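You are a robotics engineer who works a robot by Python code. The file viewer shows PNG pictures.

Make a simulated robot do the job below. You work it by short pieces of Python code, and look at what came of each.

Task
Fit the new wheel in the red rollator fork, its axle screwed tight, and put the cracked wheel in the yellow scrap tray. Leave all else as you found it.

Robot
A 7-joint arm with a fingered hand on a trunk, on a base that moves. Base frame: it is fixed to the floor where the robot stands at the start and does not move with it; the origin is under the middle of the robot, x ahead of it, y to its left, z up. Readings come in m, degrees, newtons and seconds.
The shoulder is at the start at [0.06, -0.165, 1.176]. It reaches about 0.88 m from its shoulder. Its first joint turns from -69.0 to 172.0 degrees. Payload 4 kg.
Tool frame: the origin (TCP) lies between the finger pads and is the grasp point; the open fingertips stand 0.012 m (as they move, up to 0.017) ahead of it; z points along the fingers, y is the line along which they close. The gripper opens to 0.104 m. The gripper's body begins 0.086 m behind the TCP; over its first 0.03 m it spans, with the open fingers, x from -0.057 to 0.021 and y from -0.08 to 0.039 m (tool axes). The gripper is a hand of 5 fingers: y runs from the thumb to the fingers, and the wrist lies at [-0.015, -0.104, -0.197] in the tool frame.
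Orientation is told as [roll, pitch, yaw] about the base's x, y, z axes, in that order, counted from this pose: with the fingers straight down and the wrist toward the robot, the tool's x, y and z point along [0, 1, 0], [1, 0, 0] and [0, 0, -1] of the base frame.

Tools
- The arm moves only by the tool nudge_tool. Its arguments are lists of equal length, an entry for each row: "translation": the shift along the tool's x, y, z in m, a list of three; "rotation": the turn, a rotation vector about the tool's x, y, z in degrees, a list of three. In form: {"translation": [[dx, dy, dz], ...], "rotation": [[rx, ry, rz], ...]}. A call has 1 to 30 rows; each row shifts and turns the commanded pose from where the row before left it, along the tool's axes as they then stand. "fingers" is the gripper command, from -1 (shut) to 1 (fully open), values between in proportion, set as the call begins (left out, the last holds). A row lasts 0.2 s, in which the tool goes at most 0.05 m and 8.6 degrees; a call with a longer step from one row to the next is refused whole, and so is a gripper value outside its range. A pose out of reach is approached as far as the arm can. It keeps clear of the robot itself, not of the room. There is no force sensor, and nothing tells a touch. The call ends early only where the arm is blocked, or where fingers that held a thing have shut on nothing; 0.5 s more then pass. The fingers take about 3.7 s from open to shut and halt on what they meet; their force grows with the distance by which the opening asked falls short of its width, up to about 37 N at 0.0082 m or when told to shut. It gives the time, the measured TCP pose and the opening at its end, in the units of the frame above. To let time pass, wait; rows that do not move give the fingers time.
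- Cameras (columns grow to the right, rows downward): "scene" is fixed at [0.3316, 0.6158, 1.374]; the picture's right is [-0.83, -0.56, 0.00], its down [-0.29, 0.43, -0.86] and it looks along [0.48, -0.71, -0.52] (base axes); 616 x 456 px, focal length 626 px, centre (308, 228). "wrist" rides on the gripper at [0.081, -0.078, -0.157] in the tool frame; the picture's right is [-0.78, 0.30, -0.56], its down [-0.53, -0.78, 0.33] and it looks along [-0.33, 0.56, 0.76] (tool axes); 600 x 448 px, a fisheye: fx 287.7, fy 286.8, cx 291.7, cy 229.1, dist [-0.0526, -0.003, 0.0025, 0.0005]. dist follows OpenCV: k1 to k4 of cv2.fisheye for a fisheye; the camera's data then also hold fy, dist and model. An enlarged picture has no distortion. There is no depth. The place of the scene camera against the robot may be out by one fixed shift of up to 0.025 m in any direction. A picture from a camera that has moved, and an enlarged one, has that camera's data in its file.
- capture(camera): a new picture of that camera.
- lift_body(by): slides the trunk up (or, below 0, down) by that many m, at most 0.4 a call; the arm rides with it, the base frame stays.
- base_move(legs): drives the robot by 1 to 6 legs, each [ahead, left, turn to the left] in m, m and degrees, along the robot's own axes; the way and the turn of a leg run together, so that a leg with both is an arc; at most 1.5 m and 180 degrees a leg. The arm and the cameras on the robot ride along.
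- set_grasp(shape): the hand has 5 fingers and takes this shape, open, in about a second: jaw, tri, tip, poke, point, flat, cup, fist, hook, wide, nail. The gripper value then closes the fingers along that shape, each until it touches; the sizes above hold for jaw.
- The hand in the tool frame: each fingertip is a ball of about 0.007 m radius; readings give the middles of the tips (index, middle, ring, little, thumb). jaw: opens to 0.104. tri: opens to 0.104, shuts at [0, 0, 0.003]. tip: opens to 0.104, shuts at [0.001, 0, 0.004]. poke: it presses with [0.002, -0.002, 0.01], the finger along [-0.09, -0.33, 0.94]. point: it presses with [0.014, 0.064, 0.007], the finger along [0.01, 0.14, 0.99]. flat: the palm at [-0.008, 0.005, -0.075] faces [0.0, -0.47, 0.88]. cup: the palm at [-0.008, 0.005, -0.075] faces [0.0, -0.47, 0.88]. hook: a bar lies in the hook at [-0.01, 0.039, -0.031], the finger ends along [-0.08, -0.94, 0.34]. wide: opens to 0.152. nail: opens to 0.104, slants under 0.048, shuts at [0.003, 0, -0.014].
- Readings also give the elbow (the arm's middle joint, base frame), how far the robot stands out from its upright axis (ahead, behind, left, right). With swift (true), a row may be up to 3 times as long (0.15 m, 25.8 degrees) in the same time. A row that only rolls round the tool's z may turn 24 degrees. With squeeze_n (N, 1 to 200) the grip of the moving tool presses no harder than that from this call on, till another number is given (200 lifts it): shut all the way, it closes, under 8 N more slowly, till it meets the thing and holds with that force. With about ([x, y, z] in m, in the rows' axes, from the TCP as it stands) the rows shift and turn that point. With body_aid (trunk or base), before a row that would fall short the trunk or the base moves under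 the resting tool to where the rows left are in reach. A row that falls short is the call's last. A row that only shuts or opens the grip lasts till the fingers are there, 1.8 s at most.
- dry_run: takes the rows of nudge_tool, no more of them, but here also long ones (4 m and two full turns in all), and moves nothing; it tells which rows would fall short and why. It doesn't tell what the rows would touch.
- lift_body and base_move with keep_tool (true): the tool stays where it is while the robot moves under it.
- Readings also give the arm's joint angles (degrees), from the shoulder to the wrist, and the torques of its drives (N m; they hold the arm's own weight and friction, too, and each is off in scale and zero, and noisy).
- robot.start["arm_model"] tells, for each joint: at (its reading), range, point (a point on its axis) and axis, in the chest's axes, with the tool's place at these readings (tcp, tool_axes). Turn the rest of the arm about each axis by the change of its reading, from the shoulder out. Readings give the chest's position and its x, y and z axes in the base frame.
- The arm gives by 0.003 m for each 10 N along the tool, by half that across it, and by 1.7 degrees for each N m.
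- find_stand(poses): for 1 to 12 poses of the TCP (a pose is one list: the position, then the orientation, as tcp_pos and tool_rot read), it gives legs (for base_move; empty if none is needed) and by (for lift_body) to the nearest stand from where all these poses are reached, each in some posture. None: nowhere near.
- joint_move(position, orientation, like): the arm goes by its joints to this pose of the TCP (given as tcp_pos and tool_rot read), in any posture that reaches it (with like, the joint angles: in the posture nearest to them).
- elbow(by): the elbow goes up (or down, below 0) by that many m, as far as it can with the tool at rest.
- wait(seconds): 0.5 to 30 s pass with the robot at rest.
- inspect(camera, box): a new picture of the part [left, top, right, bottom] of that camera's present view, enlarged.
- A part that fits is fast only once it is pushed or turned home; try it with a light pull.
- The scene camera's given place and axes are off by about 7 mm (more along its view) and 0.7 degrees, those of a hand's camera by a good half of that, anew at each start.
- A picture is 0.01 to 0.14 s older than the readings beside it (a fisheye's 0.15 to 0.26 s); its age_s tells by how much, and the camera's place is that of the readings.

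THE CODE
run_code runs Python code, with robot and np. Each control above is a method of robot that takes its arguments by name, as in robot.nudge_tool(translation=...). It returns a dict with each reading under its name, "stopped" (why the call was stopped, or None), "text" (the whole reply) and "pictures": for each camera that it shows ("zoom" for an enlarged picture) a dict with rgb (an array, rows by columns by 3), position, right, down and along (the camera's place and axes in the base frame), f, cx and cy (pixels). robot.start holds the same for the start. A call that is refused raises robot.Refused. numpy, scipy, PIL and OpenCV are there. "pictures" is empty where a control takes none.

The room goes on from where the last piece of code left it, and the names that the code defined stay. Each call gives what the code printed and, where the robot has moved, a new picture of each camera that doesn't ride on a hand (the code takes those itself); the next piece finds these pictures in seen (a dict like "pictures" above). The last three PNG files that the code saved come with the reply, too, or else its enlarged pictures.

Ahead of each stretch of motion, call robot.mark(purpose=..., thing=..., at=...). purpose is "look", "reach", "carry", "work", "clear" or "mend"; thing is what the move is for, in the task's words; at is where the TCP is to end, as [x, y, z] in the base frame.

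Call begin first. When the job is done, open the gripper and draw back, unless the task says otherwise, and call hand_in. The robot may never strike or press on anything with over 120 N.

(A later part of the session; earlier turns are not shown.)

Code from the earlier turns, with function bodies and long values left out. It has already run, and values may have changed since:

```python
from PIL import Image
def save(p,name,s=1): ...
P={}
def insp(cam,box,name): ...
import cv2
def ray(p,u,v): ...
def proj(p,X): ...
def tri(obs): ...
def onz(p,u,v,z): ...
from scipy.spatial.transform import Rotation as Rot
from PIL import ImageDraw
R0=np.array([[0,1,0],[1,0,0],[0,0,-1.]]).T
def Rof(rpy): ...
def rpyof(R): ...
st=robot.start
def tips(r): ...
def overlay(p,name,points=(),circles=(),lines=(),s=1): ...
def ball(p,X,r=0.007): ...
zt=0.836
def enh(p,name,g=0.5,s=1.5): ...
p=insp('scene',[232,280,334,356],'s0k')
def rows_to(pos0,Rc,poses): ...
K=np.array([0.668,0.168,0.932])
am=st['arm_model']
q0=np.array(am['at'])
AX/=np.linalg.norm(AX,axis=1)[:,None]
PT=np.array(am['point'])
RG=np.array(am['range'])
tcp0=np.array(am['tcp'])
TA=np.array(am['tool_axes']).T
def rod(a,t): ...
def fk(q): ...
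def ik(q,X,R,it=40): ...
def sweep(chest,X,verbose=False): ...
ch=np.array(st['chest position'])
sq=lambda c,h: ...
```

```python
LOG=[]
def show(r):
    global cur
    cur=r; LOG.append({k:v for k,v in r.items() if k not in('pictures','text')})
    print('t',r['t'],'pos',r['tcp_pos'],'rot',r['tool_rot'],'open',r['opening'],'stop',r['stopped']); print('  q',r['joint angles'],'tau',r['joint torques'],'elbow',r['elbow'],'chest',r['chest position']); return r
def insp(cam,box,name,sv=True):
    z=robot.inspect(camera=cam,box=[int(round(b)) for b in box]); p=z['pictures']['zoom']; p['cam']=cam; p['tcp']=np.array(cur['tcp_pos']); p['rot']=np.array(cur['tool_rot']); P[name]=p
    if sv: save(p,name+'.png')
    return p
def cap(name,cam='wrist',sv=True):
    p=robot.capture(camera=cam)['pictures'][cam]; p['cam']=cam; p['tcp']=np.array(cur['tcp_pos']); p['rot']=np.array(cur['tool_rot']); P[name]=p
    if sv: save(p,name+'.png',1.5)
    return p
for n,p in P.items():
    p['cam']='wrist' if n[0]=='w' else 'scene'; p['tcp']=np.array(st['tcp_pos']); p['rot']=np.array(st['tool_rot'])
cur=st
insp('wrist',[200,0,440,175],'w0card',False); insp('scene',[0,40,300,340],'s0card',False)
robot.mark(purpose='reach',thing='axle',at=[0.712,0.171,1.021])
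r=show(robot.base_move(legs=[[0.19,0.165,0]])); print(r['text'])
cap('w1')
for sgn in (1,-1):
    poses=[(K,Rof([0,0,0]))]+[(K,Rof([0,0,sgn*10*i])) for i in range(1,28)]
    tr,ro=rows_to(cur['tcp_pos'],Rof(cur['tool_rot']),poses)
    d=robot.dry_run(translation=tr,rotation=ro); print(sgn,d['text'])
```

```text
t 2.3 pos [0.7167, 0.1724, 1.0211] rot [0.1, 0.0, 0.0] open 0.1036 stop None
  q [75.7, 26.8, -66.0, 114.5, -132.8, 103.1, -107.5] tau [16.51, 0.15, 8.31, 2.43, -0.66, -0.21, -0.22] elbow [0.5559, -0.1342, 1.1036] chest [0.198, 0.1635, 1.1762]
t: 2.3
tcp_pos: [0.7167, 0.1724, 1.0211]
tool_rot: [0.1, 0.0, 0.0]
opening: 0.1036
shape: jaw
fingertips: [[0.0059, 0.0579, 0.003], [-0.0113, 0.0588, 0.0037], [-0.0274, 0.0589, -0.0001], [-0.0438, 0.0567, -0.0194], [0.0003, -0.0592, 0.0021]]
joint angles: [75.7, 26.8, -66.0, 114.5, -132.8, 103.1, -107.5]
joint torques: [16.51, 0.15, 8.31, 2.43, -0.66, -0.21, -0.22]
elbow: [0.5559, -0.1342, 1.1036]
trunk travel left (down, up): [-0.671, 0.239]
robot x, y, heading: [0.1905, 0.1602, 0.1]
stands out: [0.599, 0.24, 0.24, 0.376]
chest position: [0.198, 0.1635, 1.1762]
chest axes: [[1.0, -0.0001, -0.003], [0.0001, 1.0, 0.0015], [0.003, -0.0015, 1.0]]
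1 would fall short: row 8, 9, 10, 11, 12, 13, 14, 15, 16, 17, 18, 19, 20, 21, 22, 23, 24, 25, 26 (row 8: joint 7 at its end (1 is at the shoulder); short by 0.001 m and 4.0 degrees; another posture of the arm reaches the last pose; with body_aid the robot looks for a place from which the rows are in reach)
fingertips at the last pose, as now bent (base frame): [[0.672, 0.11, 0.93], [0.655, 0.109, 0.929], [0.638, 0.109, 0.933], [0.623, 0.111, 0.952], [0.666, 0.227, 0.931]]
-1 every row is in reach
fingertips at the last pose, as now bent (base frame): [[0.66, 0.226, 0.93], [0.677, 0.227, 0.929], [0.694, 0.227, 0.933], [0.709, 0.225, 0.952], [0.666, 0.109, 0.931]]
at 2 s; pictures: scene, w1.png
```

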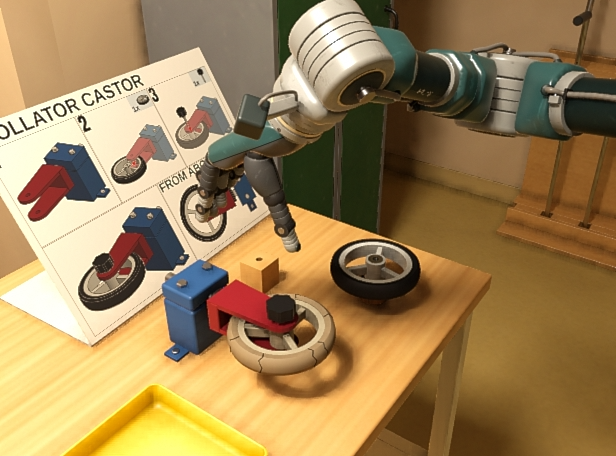

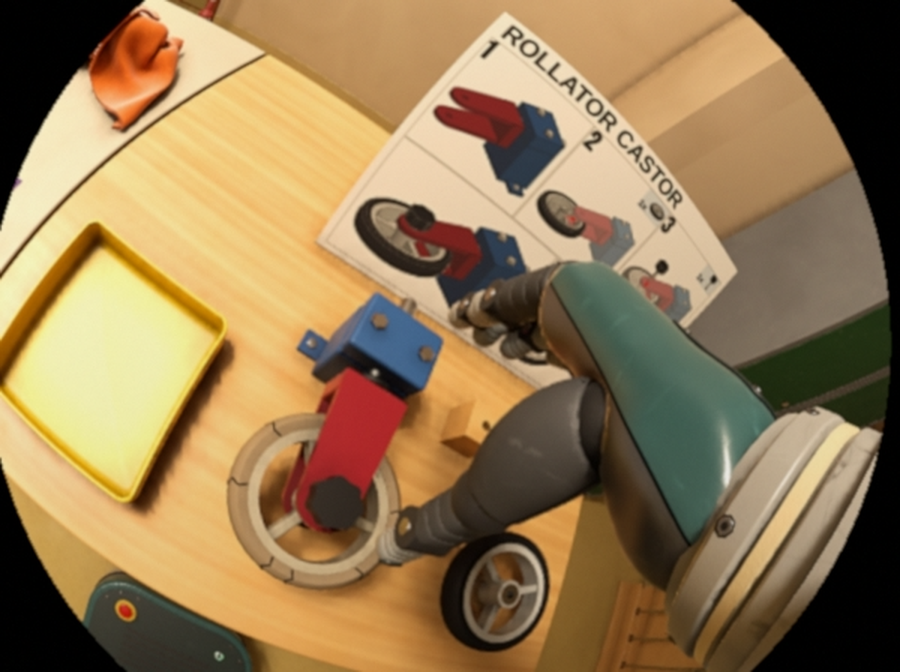

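```python
LM={'fkR':[0.7588,0.142,0.9226],'fkL':[0.7607,0.1927,0.9224],'boltR':[0.802,0.1452,0.9282],'boltL':[0.804,0.1889,0.9276],
    'hole':[0.8035,0.0399,0.8783],'bnear':[0.7831,0.0593,0.8793],'newhole':[0.6536,-0.0251,0.8994],'knob':[0.6705,0.1694,0.9415]}
LM['cardL']=tri([(P['s0'],92,345),(P['w1'],316/1.5,241/1.5)])[0]; LM['cardR']=tri([(P['s0'],277,208),(P['w0'],353,170)])[0]
LM['cardTR']=tri([(P['s0'],198,47),(P['w0'],437,78),(P['w1'],737/1.5,271/1.5)])[0]
LM['footL']=tri([(P['s0a'],82,343),(P['w1'],310/1.5,343/1.5)])[0]
LM={k:np.array(v) for k,v in LM.items()}; print(LM)
def look(base,X,name,half=38,sv=False):
    p=P[base]; u,v=proj(p,X); H,W=p['rgb'].shape[:2]
    if not(5<u<W-5 and 5<v<H-5): return None
    hx=half*(616/456 if p['cam']=='scene' else 1)
    try: return insp(p['cam'],[max(0,u-hx),max(0,v-half),min(W,u+hx),min(H,v+half)],name,sv)
    except robot.Refused as e: print(name,e); return None
def survey(base):
    for k,X in LM.items(): look(base,X,base+'_'+k,half=38 if base[0]=='s' else 30)
survey('w1'); cap('s1','scene',False); survey('s1')
look('w1',[0.67,0.169,0.9],'w1_wheel',70,True); look('w1',[0.654,-0.025,0.885],'w1_new',45,True)
for i,nm in ((0,'idx'),(4,'th')): look('s1',tips(cur)[i],'s1_'+nm)
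P['s1']['tips']=tips(cur)
look('w1',onz(P['w1'],500/1.5,135/1.5,1.0),'w1_card1',50,True);
```

```text
{'fkR': array([0.7588, 0.142 , 0.9226]), 'fkL': array([0.7607, 0.1927, 0.9224]), 'boltR': array([0.802 , 0.1452, 0.9282]), 'boltL': array([0.804 , 0.1889, 0.9276]), 'hole': array([0.8035, 0.0399, 0.8783]), 'bnear': array([0.7831, 0.0593, 0.8793]), 'newhole': array([ 0.6536, -0.0251,  0.8994]), 'knob': array([0.6705, 0.1694, 0.9415]), 'cardL': array([0.9039888 , 0.2653762 , 0.83451213]), 'cardR': array([ 0.90516096, -0.14040566,  0.84536709]), 'cardTR': array([ 1.06645463, -0.14401419,  1.0926159 ]), 'footL': array([0.80494919, 0.21682334, 0.83774008])}
at 2 s; pictures: w1_wheel.png, w1_new.png, w1_card1.png
```

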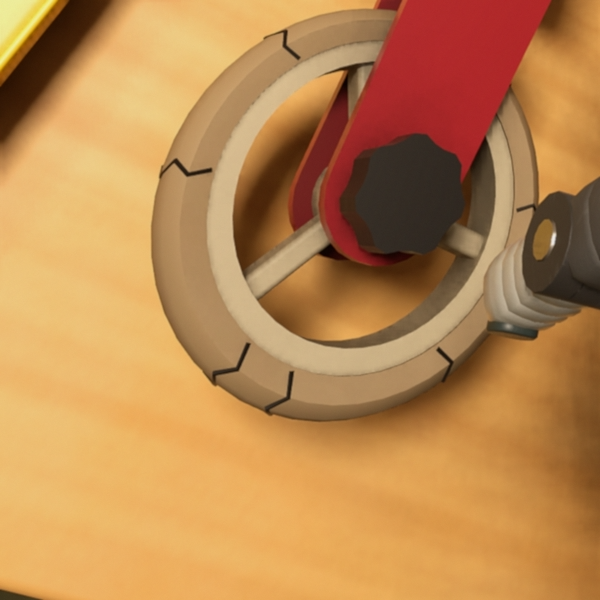

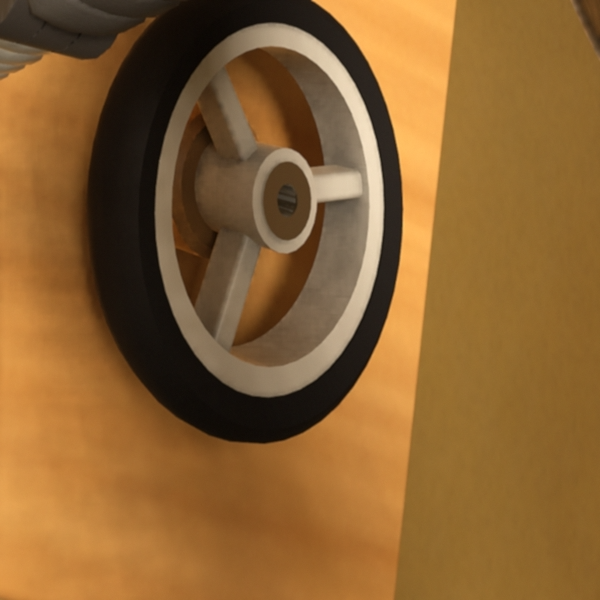

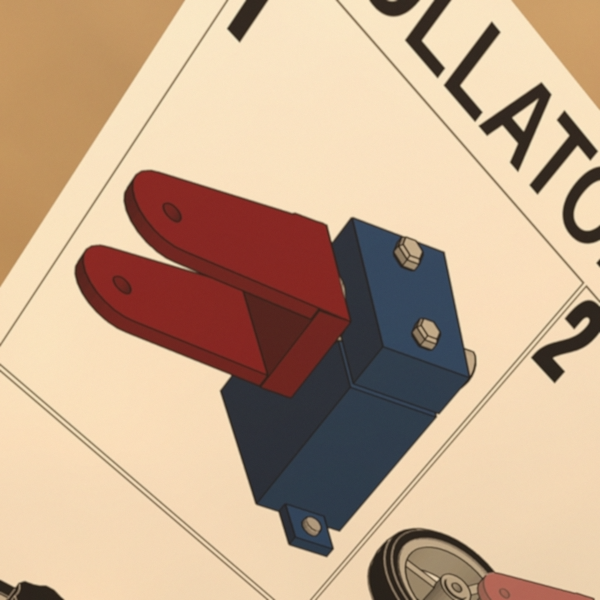

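```python
from scipy.spatial.transform import Slerp
CMD=[np.array(cur['tcp_pos']),Rof(cur['tool_rot'])]
def Ry(y): return Rof([0,0,y])
def run(poses,**kw):
    r=None
    for i in range(0,len(poses),30):
        part=poses[i:i+30]; tr,ro=rows_to(CMD[0],CMD[1],part)
        tr=np.round(tr,6).tolist(); ro=np.round(ro,4).tolist()
        r=show(robot.nudge_tool(translation=tr,rotation=ro,**kw))
        CMD[0]=np.array(part[-1][0],float); CMD[1]=part[-1][1]
        print('  err mm',((np.array(r['tcp_pos'])-CMD[0])*1000).round(1),'deg',Rot.from_matrix(Rof(r['tool_rot'])@CMD[1].T).as_rotvec(degrees=True).round(1))
        if r['stopped']: print(r['text']); raise RuntimeError('stopped')
    return r
def seg(a,b,ds=0.035,da=8.3):
    n=int(max(1,np.ceil(np.linalg.norm(np.array(b[0])-a[0])/ds),np.ceil(np.degrees(Rot.from_matrix(a[1].T@b[1]).magnitude())/da)))
    s=Slerp([0,1],Rot.from_matrix([a[1],b[1]]))
    return [(np.array(a[0])+(np.array(b[0])-a[0])*t,s(t).as_matrix()) for t in np.linspace(0,1,n+1)[1:]]
def path(*wps):
    out=[];a=tuple(CMD)
    for w in wps:
        out+=seg(a,w[:2],*w[2:]); a=(np.array(w[0],float),w[1])
    return out
def fv(op,full=0.104): return float(np.clip(2*op/full-1,-1,1))
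robot.mark(purpose='reach',thing='axle',at=[0.669,0.168,0.934])
r=show(robot.set_grasp(shape='tri')); print(r['fingertips'])
run(path(([0.685,0.169,0.995],Ry(-100))),fingers=fv(0.06)); print(cur['fingertips'])
cap('w2'); survey('w2'); cap('s2','scene'); P['s2']['tips']=tips(cur)
for i,nm in ((0,'idx'),(4,'th')): look('s2',tips(cur)[i],'s2_'+nm)
look('w2',[0.67,0.169,0.9],'w2_wheel',80,True);
```

```text
t 3.2 pos [0.7166, 0.1721, 1.0214] rot [0.1, 0.0, 0.0] open 0.1023 stop None
  q [75.7, 26.9, -66.0, 114.6, -132.8, 103.1, -107.4] tau [16.94, -0.53, 7.48, 1.91, -0.67, -0.31, -0.24] elbow [0.5559, -0.1342, 1.1036] chest [0.198, 0.1635, 1.1762]
[[0.0081, 0.0575, 0.0032], [-0.009, 0.0586, 0.0045], [-0.025, -0.0077, -0.0496], [-0.0377, -0.0095, -0.0552], [0.0003, -0.0592, 0.0021]]
t 6.8 pos [0.6833, 0.1696, 0.9954] rot [-0.1, 0.1, -99.7] open 0.0592 stop None
  q [106.8, 6.4, -108.4, 86.1, -75.4, 112.2, -6.0] tau [18.7, 0.6, 6.62, -0.02, -0.06, 0.77, -0.22] elbow [0.5825, -0.0197, 1.2698] chest [0.1975, 0.1644, 1.1771]
  err mm [-1.7  0.6  0.4] deg [0.1 0.1 0.3]
[[0.0088, 0.0365, 0.0047], [-0.0092, 0.0372, 0.0043], [-0.0248, -0.0076, -0.0546], [-0.0369, -0.0081, -0.0613], [0.0004, -0.0387, 0.0033]]
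at 7 s; pictures: scene, w2.png, s2.png, w2_wheel.png
```

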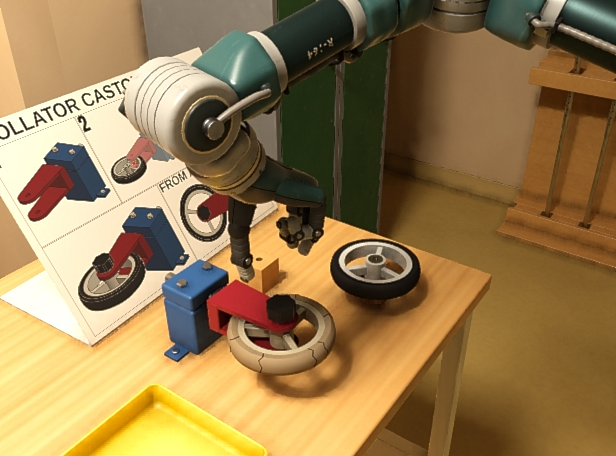

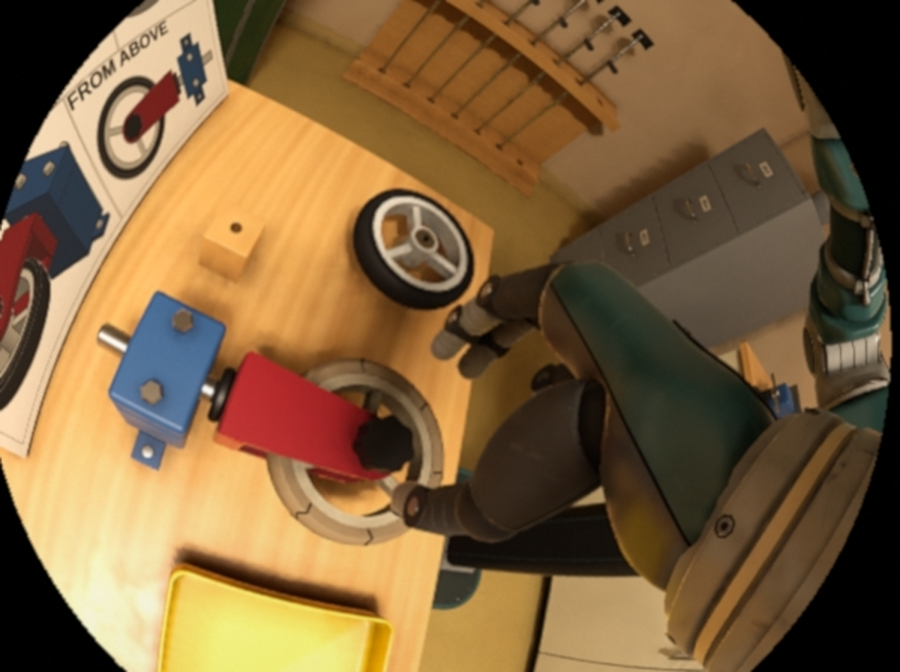

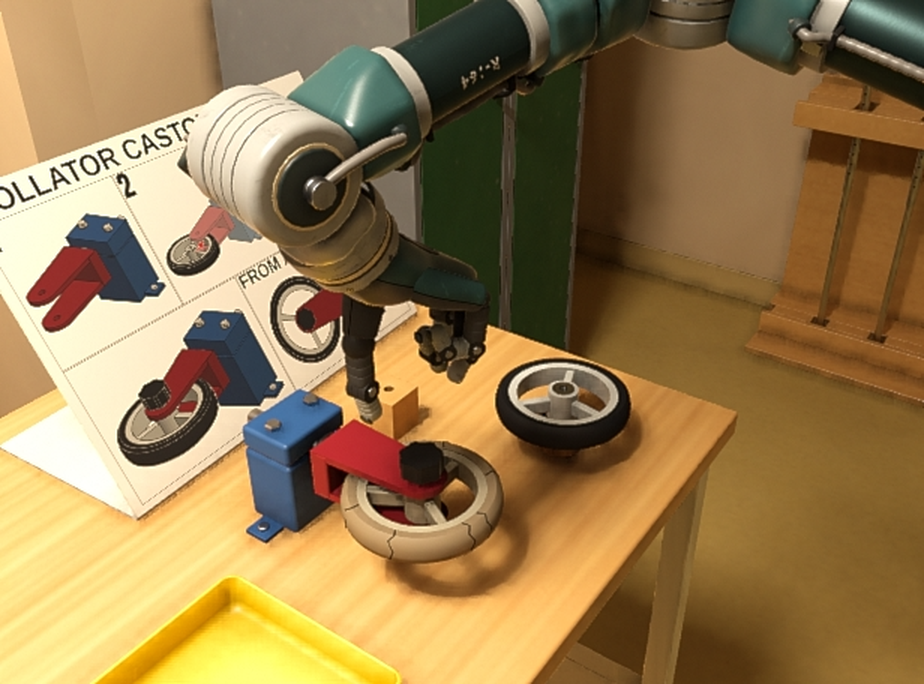

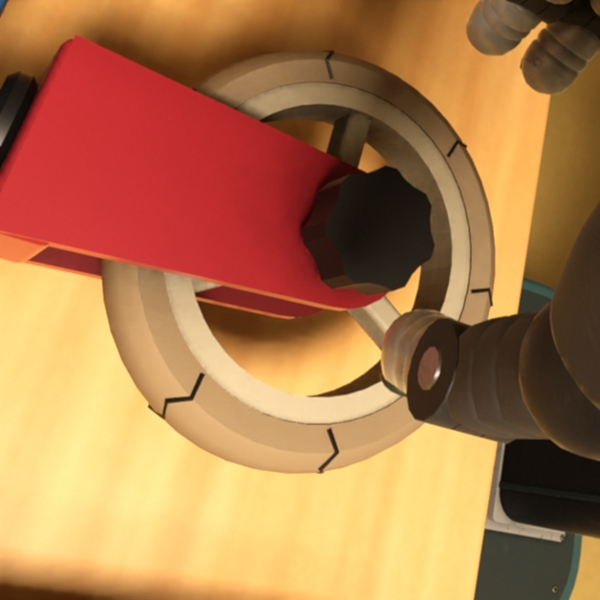

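```python
L=np.array([onz(P['w0k'],u/1.5,v/1.5,0.9415) for u,v in [(365,236),(547,269),(687,398),(690,533),(550,575),(365,486),(280,331)]])
c=L.mean(0); ang=np.degrees(np.arctan2(*(L-c)[:,1::-1].T)); print(c,np.linalg.norm(L-c,axis=1),ang)
ph=np.degrees(np.angle(np.exp(1j*np.radians(ang)*7).sum()))/7; print('lobe phase',ph,[round(ph+k*360/7,1) for k in range(-6,2)])
Y0=min([ph+k*360/7 for k in range(-7,2)],key=lambda y:abs(y+228)); print(Y0)
run(path(([0.670,0.168,0.965],Ry(Y0))))
cap('w3'); survey('w3'); cap('s3','scene',False); P['s3']['tips']=tips(cur)
for i,nm in ((0,'idx'),(4,'th')): look('s3',tips(cur)[i],'s3_'+nm)
look('w3',[0.67,0.169,0.9],'w3_wheel',85,True);
```

```text
[0.67581393 0.16894112 0.9415    ] [0.01680642 0.01690407 0.01685528 0.01676543 0.01689807 0.01674276 0.01672754] [  69.56345298   17.99113339  -33.00440518  -85.33096756 -136.6129547   172.5911707   120.78931951]
lobe phase 17.998118005345773 [np.float64(-290.6), np.float64(-239.1), np.float64(-187.7), np.float64(-136.3), np.float64(-84.9), np.float64(-33.4), np.float64(18.0), np.float64(69.4)]
-239.1447391375114
t 10.8 pos [0.6693, 0.1687, 0.965] rot [0.2, 0.1, 120.8] open 0.0593 stop None
  q [107.6, 29.8, -117.2, 92.1, -36.2, 60.5, 99.3] tau [17.27, -0.76, 8.49, -0.07, 0.67, -0.1, -0.25] elbow [0.5493, -0.1508, 1.2603] chest [0.1976, 0.1625, 1.1761]
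  err mm [-0.7  0.7  0. ] deg [-0.2  0.1 -0.1]
at 11 s; pictures: scene, w3.png, w3_wheel.png
```

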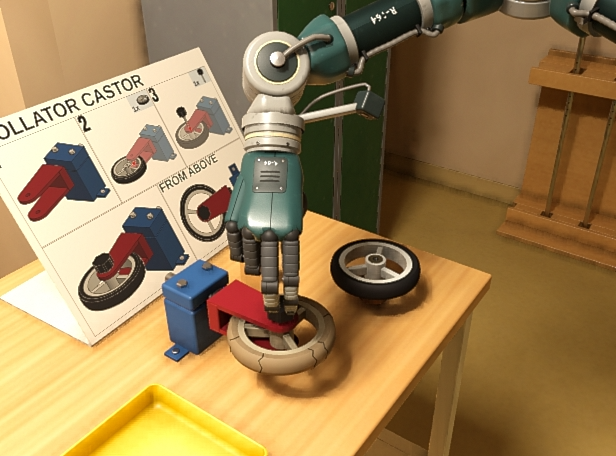

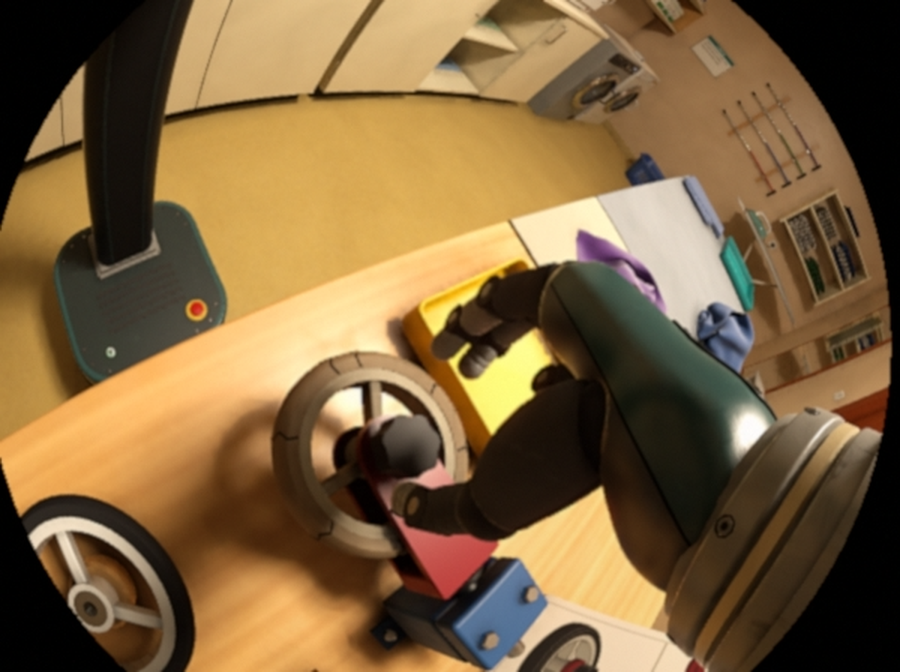

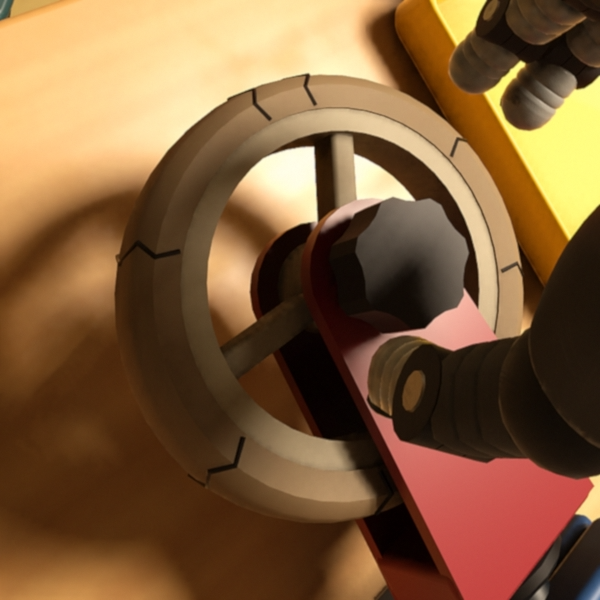

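```python
def ortho(p,c,half=0.02,n=300,g=0.7):
    a=(np.arange(n)-(n-1)/2)*2*half/n
    U,V=np.meshgrid(a,a); X=np.stack([c[0]-V.ravel(),c[1]-U.ravel(),np.full(n*n,c[2])],1)
    q=proj(p,X).astype(np.float32)
    im=cv2.remap(p['rgb'],q[:,0].reshape(n,n),q[:,1].reshape(n,n),cv2.INTER_CUBIC)
    return (255*(im/255.)**g).astype(np.uint8)
def o2w(c,u,v,half=0.02,n=300): return np.array([c[0]-(v-(n-1)/2)*2*half/n,c[1]-(u-(n-1)/2)*2*half/n,c[2]])
def montage(tiles,name,labels=None,ticks=50):
    rows=[np.hstack(r) for r in tiles]; im=Image.fromarray(np.vstack(rows)); d=ImageDraw.Draw(im); n=tiles[0][0].shape[0]
    for i,r in enumerate(tiles):
        for j,_ in enumerate(r):
            x,y=j*n+(n-1)/2,i*n+(n-1)/2
            d.line([x-5,y,x+5,y],fill=(0,255,255)); d.line([x,y-5,x,y+5],fill=(0,255,255)); d.rectangle([j*n,i*n,j*n+n,i*n+n],outline=(255,255,255))
            if labels: d.text((j*n+3,i*n+3),labels[i][j],fill=(0,255,0))
    im.save(name)
W0={'fkR':'w0d','fkL':'w0d','boltR':'w0a','boltL':'w0d','hole':'w0e','bnear':'w0e','newhole':'w0b','knob':'w0k'}
def img(v,k):
    if v=='w0': return W0.get(k,'w0')
    return v+'_'+k if v+'_'+k in P else v
VW=['w0','w1','w2','w3','s1']
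for nm,ks in (('m1',['knob','fkR','fkL']),('m2',['boltR','boltL','footL']),('m3',['hole','newhole'])):
    montage([[ortho(P[img(v,k)],LM[k],0.025,250) for v in VW] for k in ks],nm+'.png',[[v+' '+k for v in VW] for k in ks])
```

```text
at 11 s; pictures: m1.png, m2.png, m3.png
```

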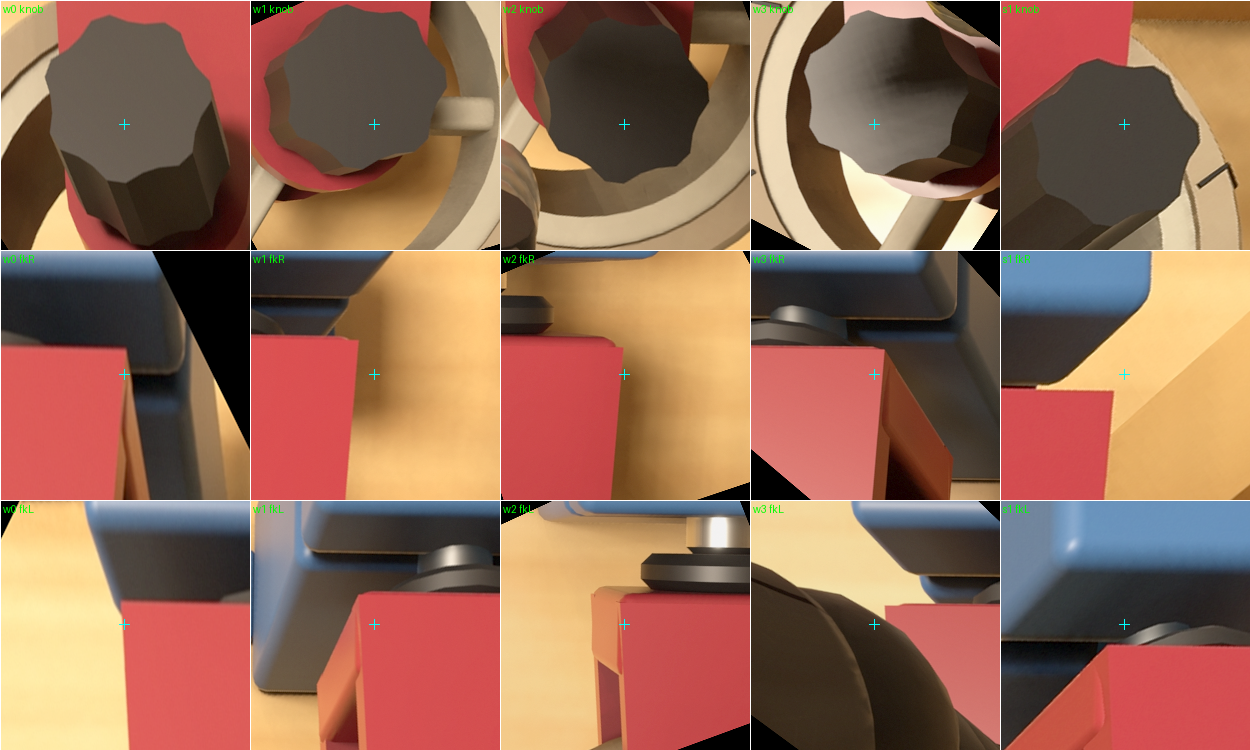

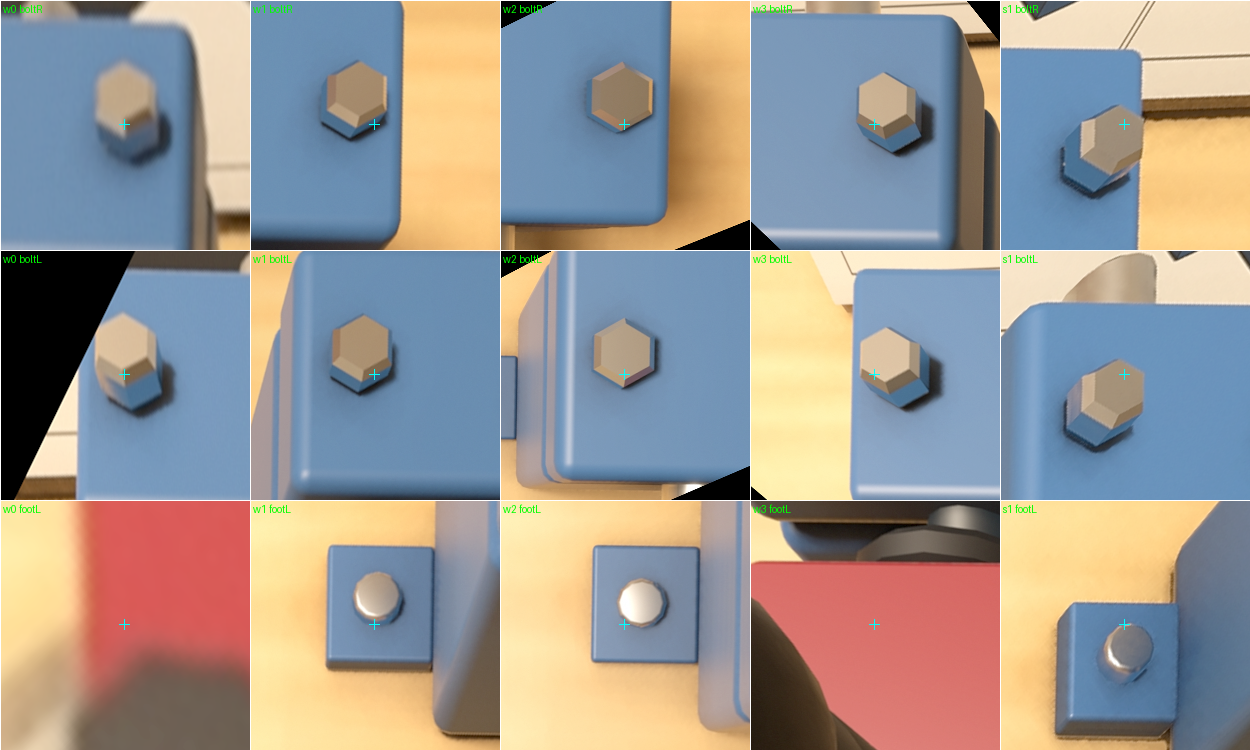

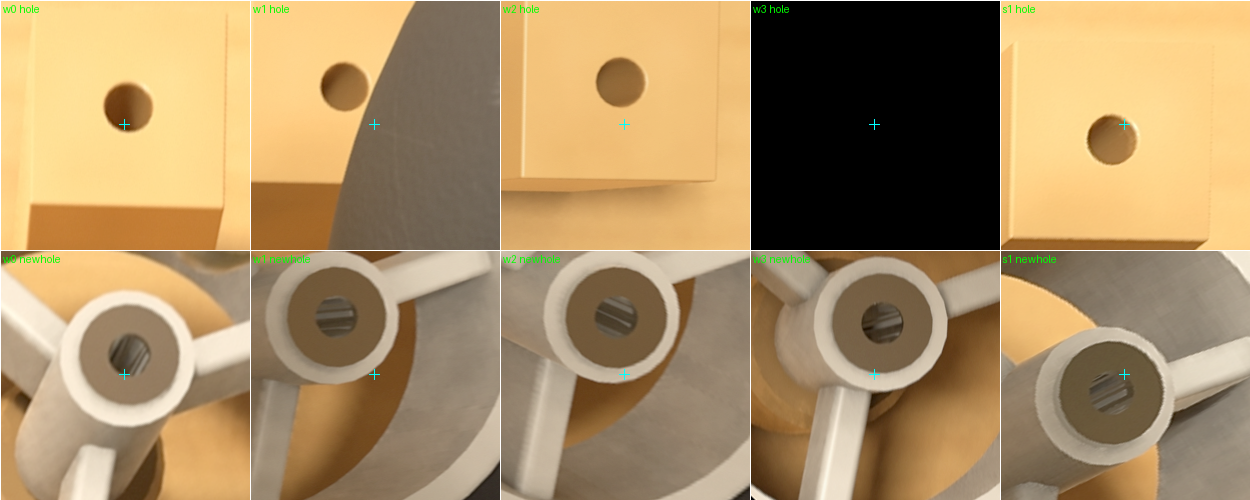

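```python
from scipy.optimize import least_squares
M={'knob':[(126.8,98),(363.8,88),(624.3,99),(886.5,94),(1114.6,141)],
'fkR':[(126,348),(358,340),(623,348),(884.5,349),(1113.5,391)],
'fkL':[(122,601),(356,595),(620,602),(885,606),(1108,645)],
'boltR':[(125,88),(359,85),(622,95),(882.5,97),(1118,137)],
'boltL':[(123,340),(363,341),(625,353),(887,353),(1118.5,388)],
'footL':[None,(377,594),(640,603),None,(1131,645)],
'hole':[(128.5,107),(344.5,87),(620.5,82),None,(1112,139.5)],
'newhole':[(129.5,354.5),(336.5,316.5),(616,316.5),(882,323),(1110.5,392.5)]}
OBS=[]
for k,l in M.items():
    for v,uv in zip(VW,l):
        if uv is None: continue
        n=img(v,k); X=o2w(LM[k],uv[0]%250,uv[1]%250,0.025,250); OBS.append((v,n,k,proj(P[n],X)))
CAL={'wrist':np.zeros(6),'scene':np.zeros(6)}
def cal(p,C=None,extra=None):
    C=(C or CAL)[p['cam']]; q=dict(p); A=np.stack([p['right'],p['down'],p['along']],1).astype(float)
    pos=np.array(p['position'])+A@C[:3]; A=A@Rot.from_rotvec(C[3:]).as_matrix()
    if extra is not None:
        E=Rot.from_rotvec(extra[3:]).as_matrix(); pos=p['tcp']+E@(pos-p['tcp'])+extra[:3]; A=E@A
    q['position']=pos;q['right'],q['down'],q['along']=A.T; return q
def BA(sp=0.0004,sr=0.1):
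    ks=sorted({o[2] for o in OBS}); vs=sorted({o[0] for o in OBS if o[0][0]=='w'})
    def un(x): return {'wrist':x[:6],'scene':x[6:12]},{k:x[12+3*i:15+3*i] for i,k in enumerate(ks)},{v:x[12+3*len(ks)+6*i:18+3*len(ks)+6*i] for i,v in enumerate(vs)}
    def res(x):
        C,Lm,E=un(x); r=[]
        for v,n,k,uv in OBS:
            q=cal(P[n],C,E.get(v)); o,d=ray(q,*uv); w=Lm[k]-o; r+=list((w-d*(w@d))/0.0002)
        r+=list(x[:3]/0.004)+list(x[3:6]/np.radians(0.4))+list(x[6:9]/0.012)+list(x[9:12]/np.radians(0.7))
        for v in vs: r+=list(E[v][:3]/(sp*(4 if v=='w0' else 1)))+list(E[v][3:]/np.radians(sr))
        return np.array(r)
    x0=np.r_[np.zeros(12),np.concatenate([LM[k] for k in ks]),np.zeros(6*len(vs))]
    s=least_squares(res,x0,x_scale=0.001); C,Lm,E=un(s.x); sd=np.sqrt(np.diag(np.linalg.inv(s.jac.T@s.jac))); Cs,Ls,_=un(sd)
    print('cost',s.cost,'rms mm',0.2*np.sqrt((s.fun[:3*len(OBS)]**2).sum()/len(OBS)))
    for c in C: print(c,(C[c][:3]*1000).round(1),np.degrees(C[c][3:]).round(2),'+-',(Cs[c][:3]*1000).round(1),np.degrees(Cs[c][3:]).round(2))
    for k in ks: print(k,Lm[k].round(4),(Ls[k]*1000).round(1))
    for v in vs: print(v,(E[v][:3]*1000).round(1),np.degrees(E[v][3:]).round(2))
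    return C,Lm,E
C,Lm,E=BA()
for v in ('w0','w1','w2','w3'):
    p=P[v];R=Rof(p['rot']); print(R.T@(p['position']-p['tcp']),R.T@p['along'])
```

```text
cost 42.4428477258486 rms mm 0.2068505743824606
wrist [-2.4 -0.4 -1. ] [-0.12  0.22 -0.42] +- [2.2 1.4 2.9] [0.15 0.13 0.19]
scene [ 2.  -4.3  4.7] [-0.29 -0.72 -0.15] +- [2.7 3.8 3.8] [0.15 0.23 0.15]
boltL [0.8114 0.1898 0.9236] [0.8 0.6 4. ]
boltR [0.811  0.1459 0.9238] [0.7 0.6 4. ]
fkL [0.7673 0.1944 0.9171] [0.5 0.5 4.1]
fkR [0.7666 0.1423 0.9174] [0.5 0.5 4.1]
footL [0.8117 0.215  0.832 ] [0.8 0.7 4.3]
hole [0.8155 0.0377 0.8694] [1.  0.9 4.2]
knob [0.6765 0.1694 0.9373] [0.3 0.3 4. ]
newhole [ 0.6646 -0.0306  0.8896] [0.9 1.1 4.1]
w0 [ 0.9 -1.5 -0.6] [-0.09  0.02  0.07]
w1 [-0.9 -1.1  0.6] [-0.09  0.02 -0.04]
w2 [ 1.3  0.1 -0.6] [ 0.05 -0.1  -0.01]
w3 [-0.5  1.   0.1] [ 0.05  0.1  -0.01]
[ 0.08267511 -0.0773     -0.15755594] [-0.33492786  0.5563      0.7605166 ]
[ 0.08077407 -0.0771     -0.15695926] [-0.33363153  0.5543      0.76261886]
[ 0.08030699 -0.07725287 -0.15770581] [-0.33470923  0.55546941  0.76121702]
[ 0.08065757 -0.07802175 -0.15728348] [-0.33434238  0.55695792  0.76026664]
at 11 s; pictures: none, as the robot has not moved
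```

```python
CAL=C; LM.update(Lm)
def tile(p,X,half,n=300,g=0.7,balls=()):
    # view square to the line of sight, metric at X
    d=X-p['position']; d/=np.linalg.norm(d); a=np.cross(d,[0,0,1.]); a/=np.linalg.norm(a); b=np.cross(d,a)
    s=(np.arange(n)-(n-1)/2)*2*half/n; U,V=np.meshgrid(s,s); q=proj(p,X+np.outer(U.ravel(),a)+np.outer(V.ravel(),b)).astype(np.float32)
    im=cv2.remap(p['rgb'],q[:,0].reshape(n,n),q[:,1].reshape(n,n),cv2.INTER_CUBIC); im=(255*(im/255.)**g).astype(np.uint8)
    for r in balls: cv2.circle(im,(n//2,n//2),int(r/half*n/2),(0,255,0),1)
    return im
def t2w(p,X,half,n,u,v):
    d=X-p['position']; d/=np.linalg.norm(d); a=np.cross(d,[0,0,1.]); a/=np.linalg.norm(a); b=np.cross(d,a)
    return X+a*(u-(n-1)/2)*2*half/n+b*(v-(n-1)/2)*2*half/n
T3=tips(cur)
for i,nm in ((0,'idx'),(1,'mid'),(4,'th')): look('w3',T3[i],'w3_'+nm,32)
tl=[[tile(cal(P[v+'_'+nm]),P[v]['tips'][i],0.02,balls=[0.007]) for v in ('s1','s2','s3')] for i,nm in ((0,'idx'),(4,'th'))]
tl.append([tile(cal(P['w3_'+nm],extra=E['w3']),T3[i],0.02,balls=[0.007]) for i,nm in ((0,'idx'),(1,'mid'),(4,'th'))])
montage(tl,'m1.png')
```

```text
at 11 s; pictures: m1.png
```

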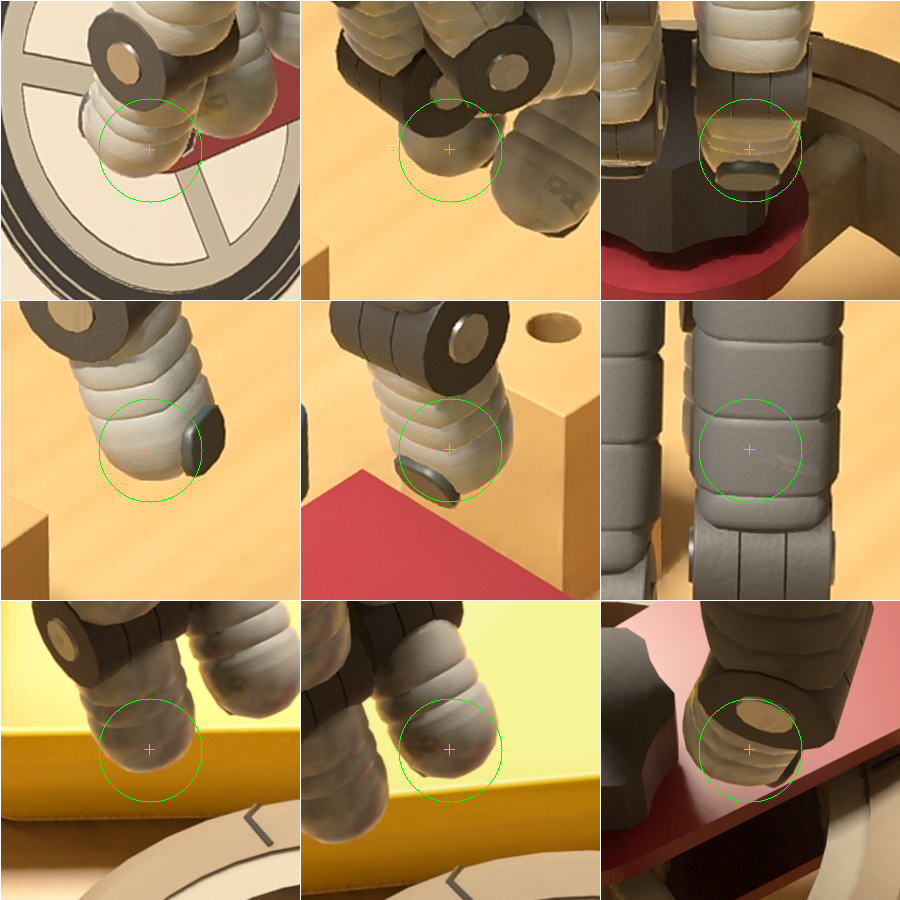

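```python
CMD[0]=CMD[0]+[-0.0008,0.0005,0.0002]
KX=np.array([0.6765,0.1694,0.9295])
robot.mark(purpose='reach',thing='axle',at=KX.tolist())
run(path((KX+[0,0,0.018],Ry(Y0)),(KX,Ry(Y0),0.01)))
cap('w4',sv=False); survey('w4'); print(cur['fingertips'])
run([tuple(CMD)],fingers=-1); print(cur['fingertips'])
cap('w5',sv=False); look('w5',KX,'w5_k',60,True); cap('s5','scene',False); look('s5',KX,'s5_k',60,True);
```

```text
t 11.7 pos [0.6753, 0.1689, 0.9286] rot [0.1, 0.0, 121.0] open 0.0593 stop None
  q [103.4, 28.7, -118.1, 89.9, -37.7, 58.5, 96.8] tau [17.24, -0.9, 7.7, -0.19, 0.69, 0.01, -0.3] elbow [0.5547, -0.1476, 1.2393] chest [0.1979, 0.1626, 1.1761]
  err mm [-1.2 -0.5 -0.9] deg [-0.1  0.1  0.1]
[[0.0088, 0.0365, 0.0047], [-0.0092, 0.0372, 0.0043], [-0.0248, -0.0076, -0.0546], [-0.0369, -0.0081, -0.0613], [0.0004, -0.0387, 0.0033]]
t 13.8 pos [0.6749, 0.1678, 0.9282] rot [0.2, 0.0, 121.0] open 0.021 stop None
  q [103.4, 28.7, -118.2, 90.0, -37.7, 58.5, 96.8] tau [19.4, -1.26, 9.37, 0.09, 0.84, -0.86, -0.31] elbow [0.5556, -0.1498, 1.2417] chest [0.1971, 0.1622, 1.1761]
  err mm [-1.6 -1.6 -1.3] deg [-0.1  0.2  0.1]
[[0.01, 0.0162, 0.0031], [-0.0116, 0.0182, 0.0038], [-0.0256, -0.0073, -0.0605], [-0.0352, -0.0079, -0.0652], [0.0002, -0.0221, 0.0032]]
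at 14 s; pictures: scene, w5_k.png, s5_k.png
```

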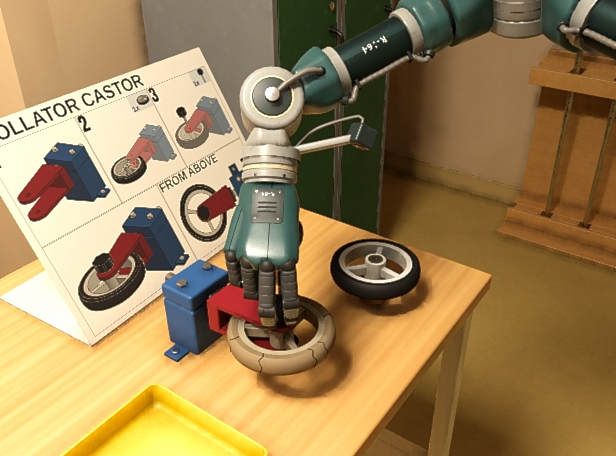

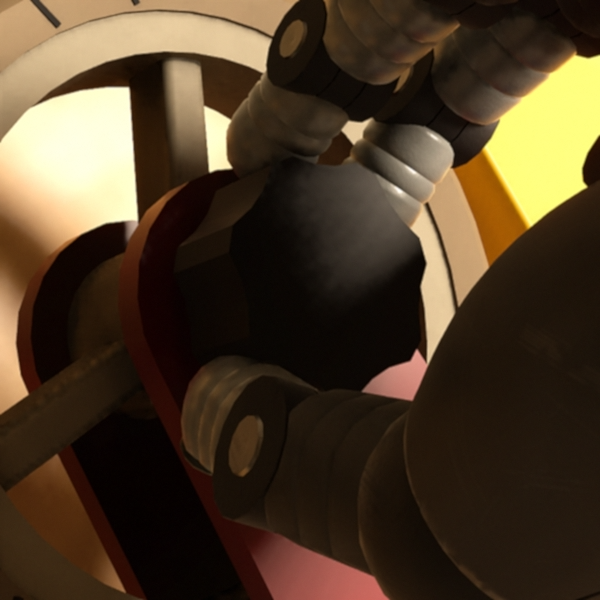

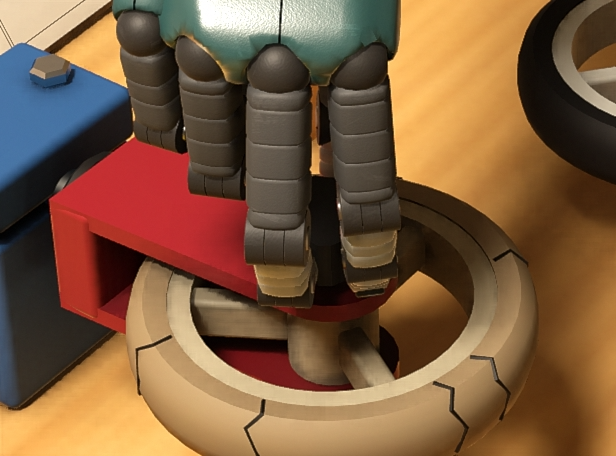

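```python
def turn(y0,y1,X0,X1=None,da=12):
    X1=X0 if X1 is None else X1; n=int(np.ceil(abs(y1-y0)/da))
    return [(np.array(X0)+(np.array(X1)-X0)*t,Ry(y0+(y1-y0)*t)) for t in np.linspace(0,1,n+1)[1:]]
robot.mark(purpose='work',thing='axle',at=KX.tolist())
run(turn(Y0,Y0+77,KX,da=8)); print(cur['fingertips'])
cap('w6',sv=False); survey('w6'); look('w6',KX,'w6_k',60,True); cap('s6','scene',False); look('s6',KX,'s6_k',45,True);
montage([[ortho(cal(P[n]),LM['knob'],0.03,300,0.5) for n in ('w4_knob','w5_k','w6_k')]],'m1.png')
```

```text
t 16.3 pos [0.6796, 0.1622, 0.928] rot [0.4, -0.3, -162.6] open 0.0168 stop None
  q [99.2, 8.8, -114.3, 71.3, -50.3, 101.1, 39.1] tau [19.5, -6.52, 12.52, 2.66, 3.83, -1.0, -0.73] elbow [0.5905, -0.0344, 1.2234] chest [0.1995, 0.1605, 1.176]
  err mm [ 3.1 -7.2 -1.5] deg [-0.5  0.2 -0.5]
[[0.0106, 0.0098, 0.0026], [-0.0033, 0.0204, 0.0039], [-0.0245, -0.0045, -0.0654], [-0.0367, -0.0059, -0.0707], [0.0004, -0.0204, 0.0021]]
at 16 s; pictures: scene, w6_k.png, s6_k.png, m1.png
```

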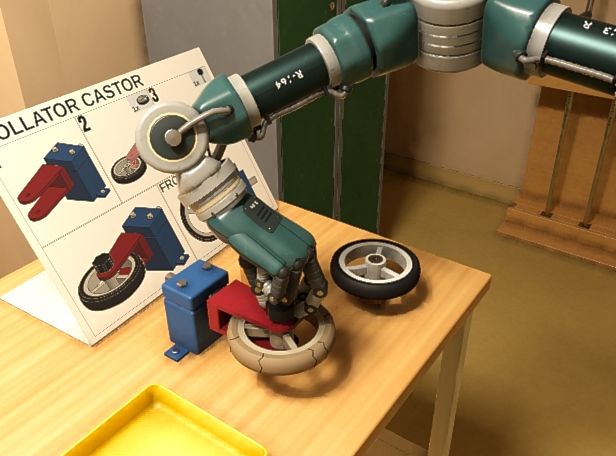

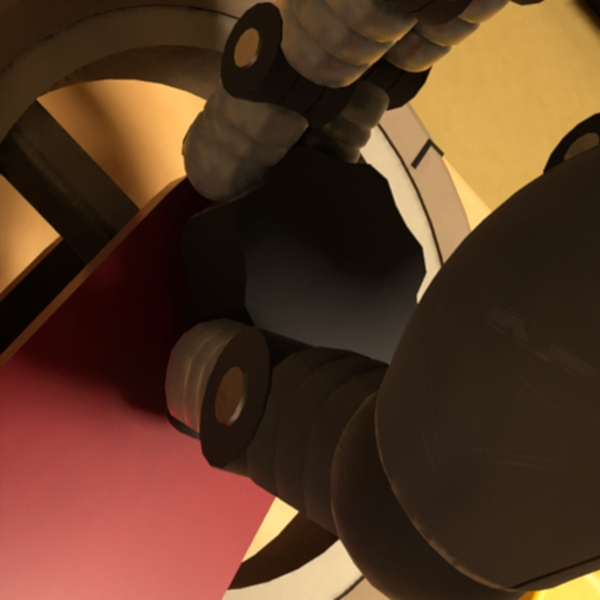

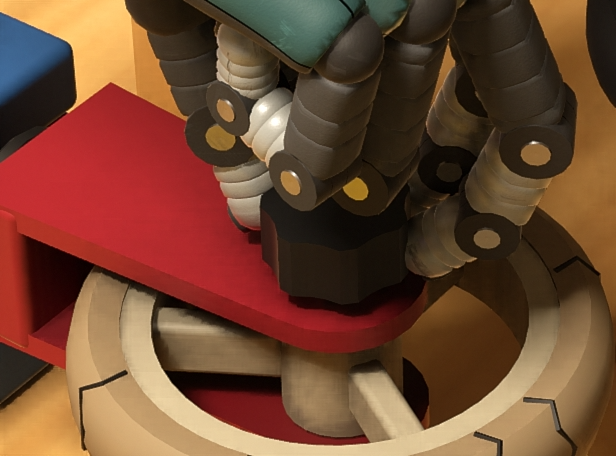

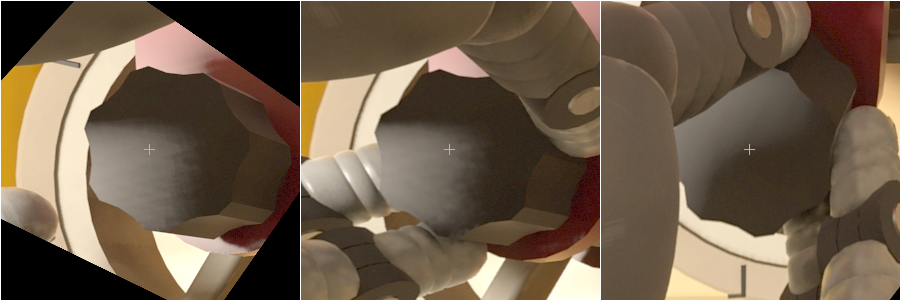

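```python
tau_a=np.array(cur['joint torques']); print(cur['chest axes'],cur['robot x, y, heading'])
robot.mark(purpose='mend',thing='axle',at=KX.tolist())
run([tuple(CMD)],fingers=fv(0.046)); print(cur['fingertips']); print(cur['chest axes'],cur['robot x, y, heading'])
def wrench(dt,q):
    J=fk(np.array(q))[2]; return np.linalg.lstsq(J.T,dt,rcond=None)[0].round(2), np.linalg.lstsq(J[:3].T,dt,rcond=None)[0].round(1)
print(wrench(tau_a-np.array(cur['joint torques']),cur['joint angles']))
cap('w7',sv=False); survey('w7'); look('w7',KX,'w7_k',50,False); cap('s7','scene',False); look('s7',LM['knob'],'s7_k',38,False); enh(P['s7_k'],'s7_k.png')
montage([[ortho(cal(P[n]),LM['knob'],0.025,400,0.5) for n in ('w4_knob','w7_k')],[ortho(cal(P[n]),LM['knob'],0.025,400,0.5) for n in ('s1_knob','s7_k')]],'m1.png')
```

```text
[[1.0, -0.0005, -0.005], [0.0005, 1.0, 0.004], [0.005, -0.004, 1.0]] [0.1908, 0.1603, 0.1]
t 18.0 pos [0.6749, 0.17, 0.9298] rot [-0.1, -0.5, -162.2] open 0.046 stop None
  q [99.2, 8.6, -114.1, 71.4, -49.9, 100.9, 39.0] tau [19.43, 0.06, 6.41, -0.41, 0.46, 0.67, -0.19] elbow [0.5871, -0.0335, 1.22] chest [0.1978, 0.1641, 1.1757]
  err mm [-1.6  0.6  0.3] deg [-0.1  0.5 -0.1]
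[[0.0093, 0.0304, 0.0043], [-0.0077, 0.0316, 0.0044], [-0.0255, -0.0056, -0.0561], [-0.0371, -0.0076, -0.0631], [0.0001, -0.0308, 0.0026]]
[[1.0, -0.0002, -0.0032], [0.0002, 1.0, 0.0011], [0.0032, -0.0011, 1.0]] [0.1908, 0.1605, 0.1]
(array([-9.54, 14.12,  4.78,  0.49, -0.52, -0.02]), array([-7.6, 15.4,  4.9]))
at 18 s; pictures: scene, s7_k.png, m1.png
```

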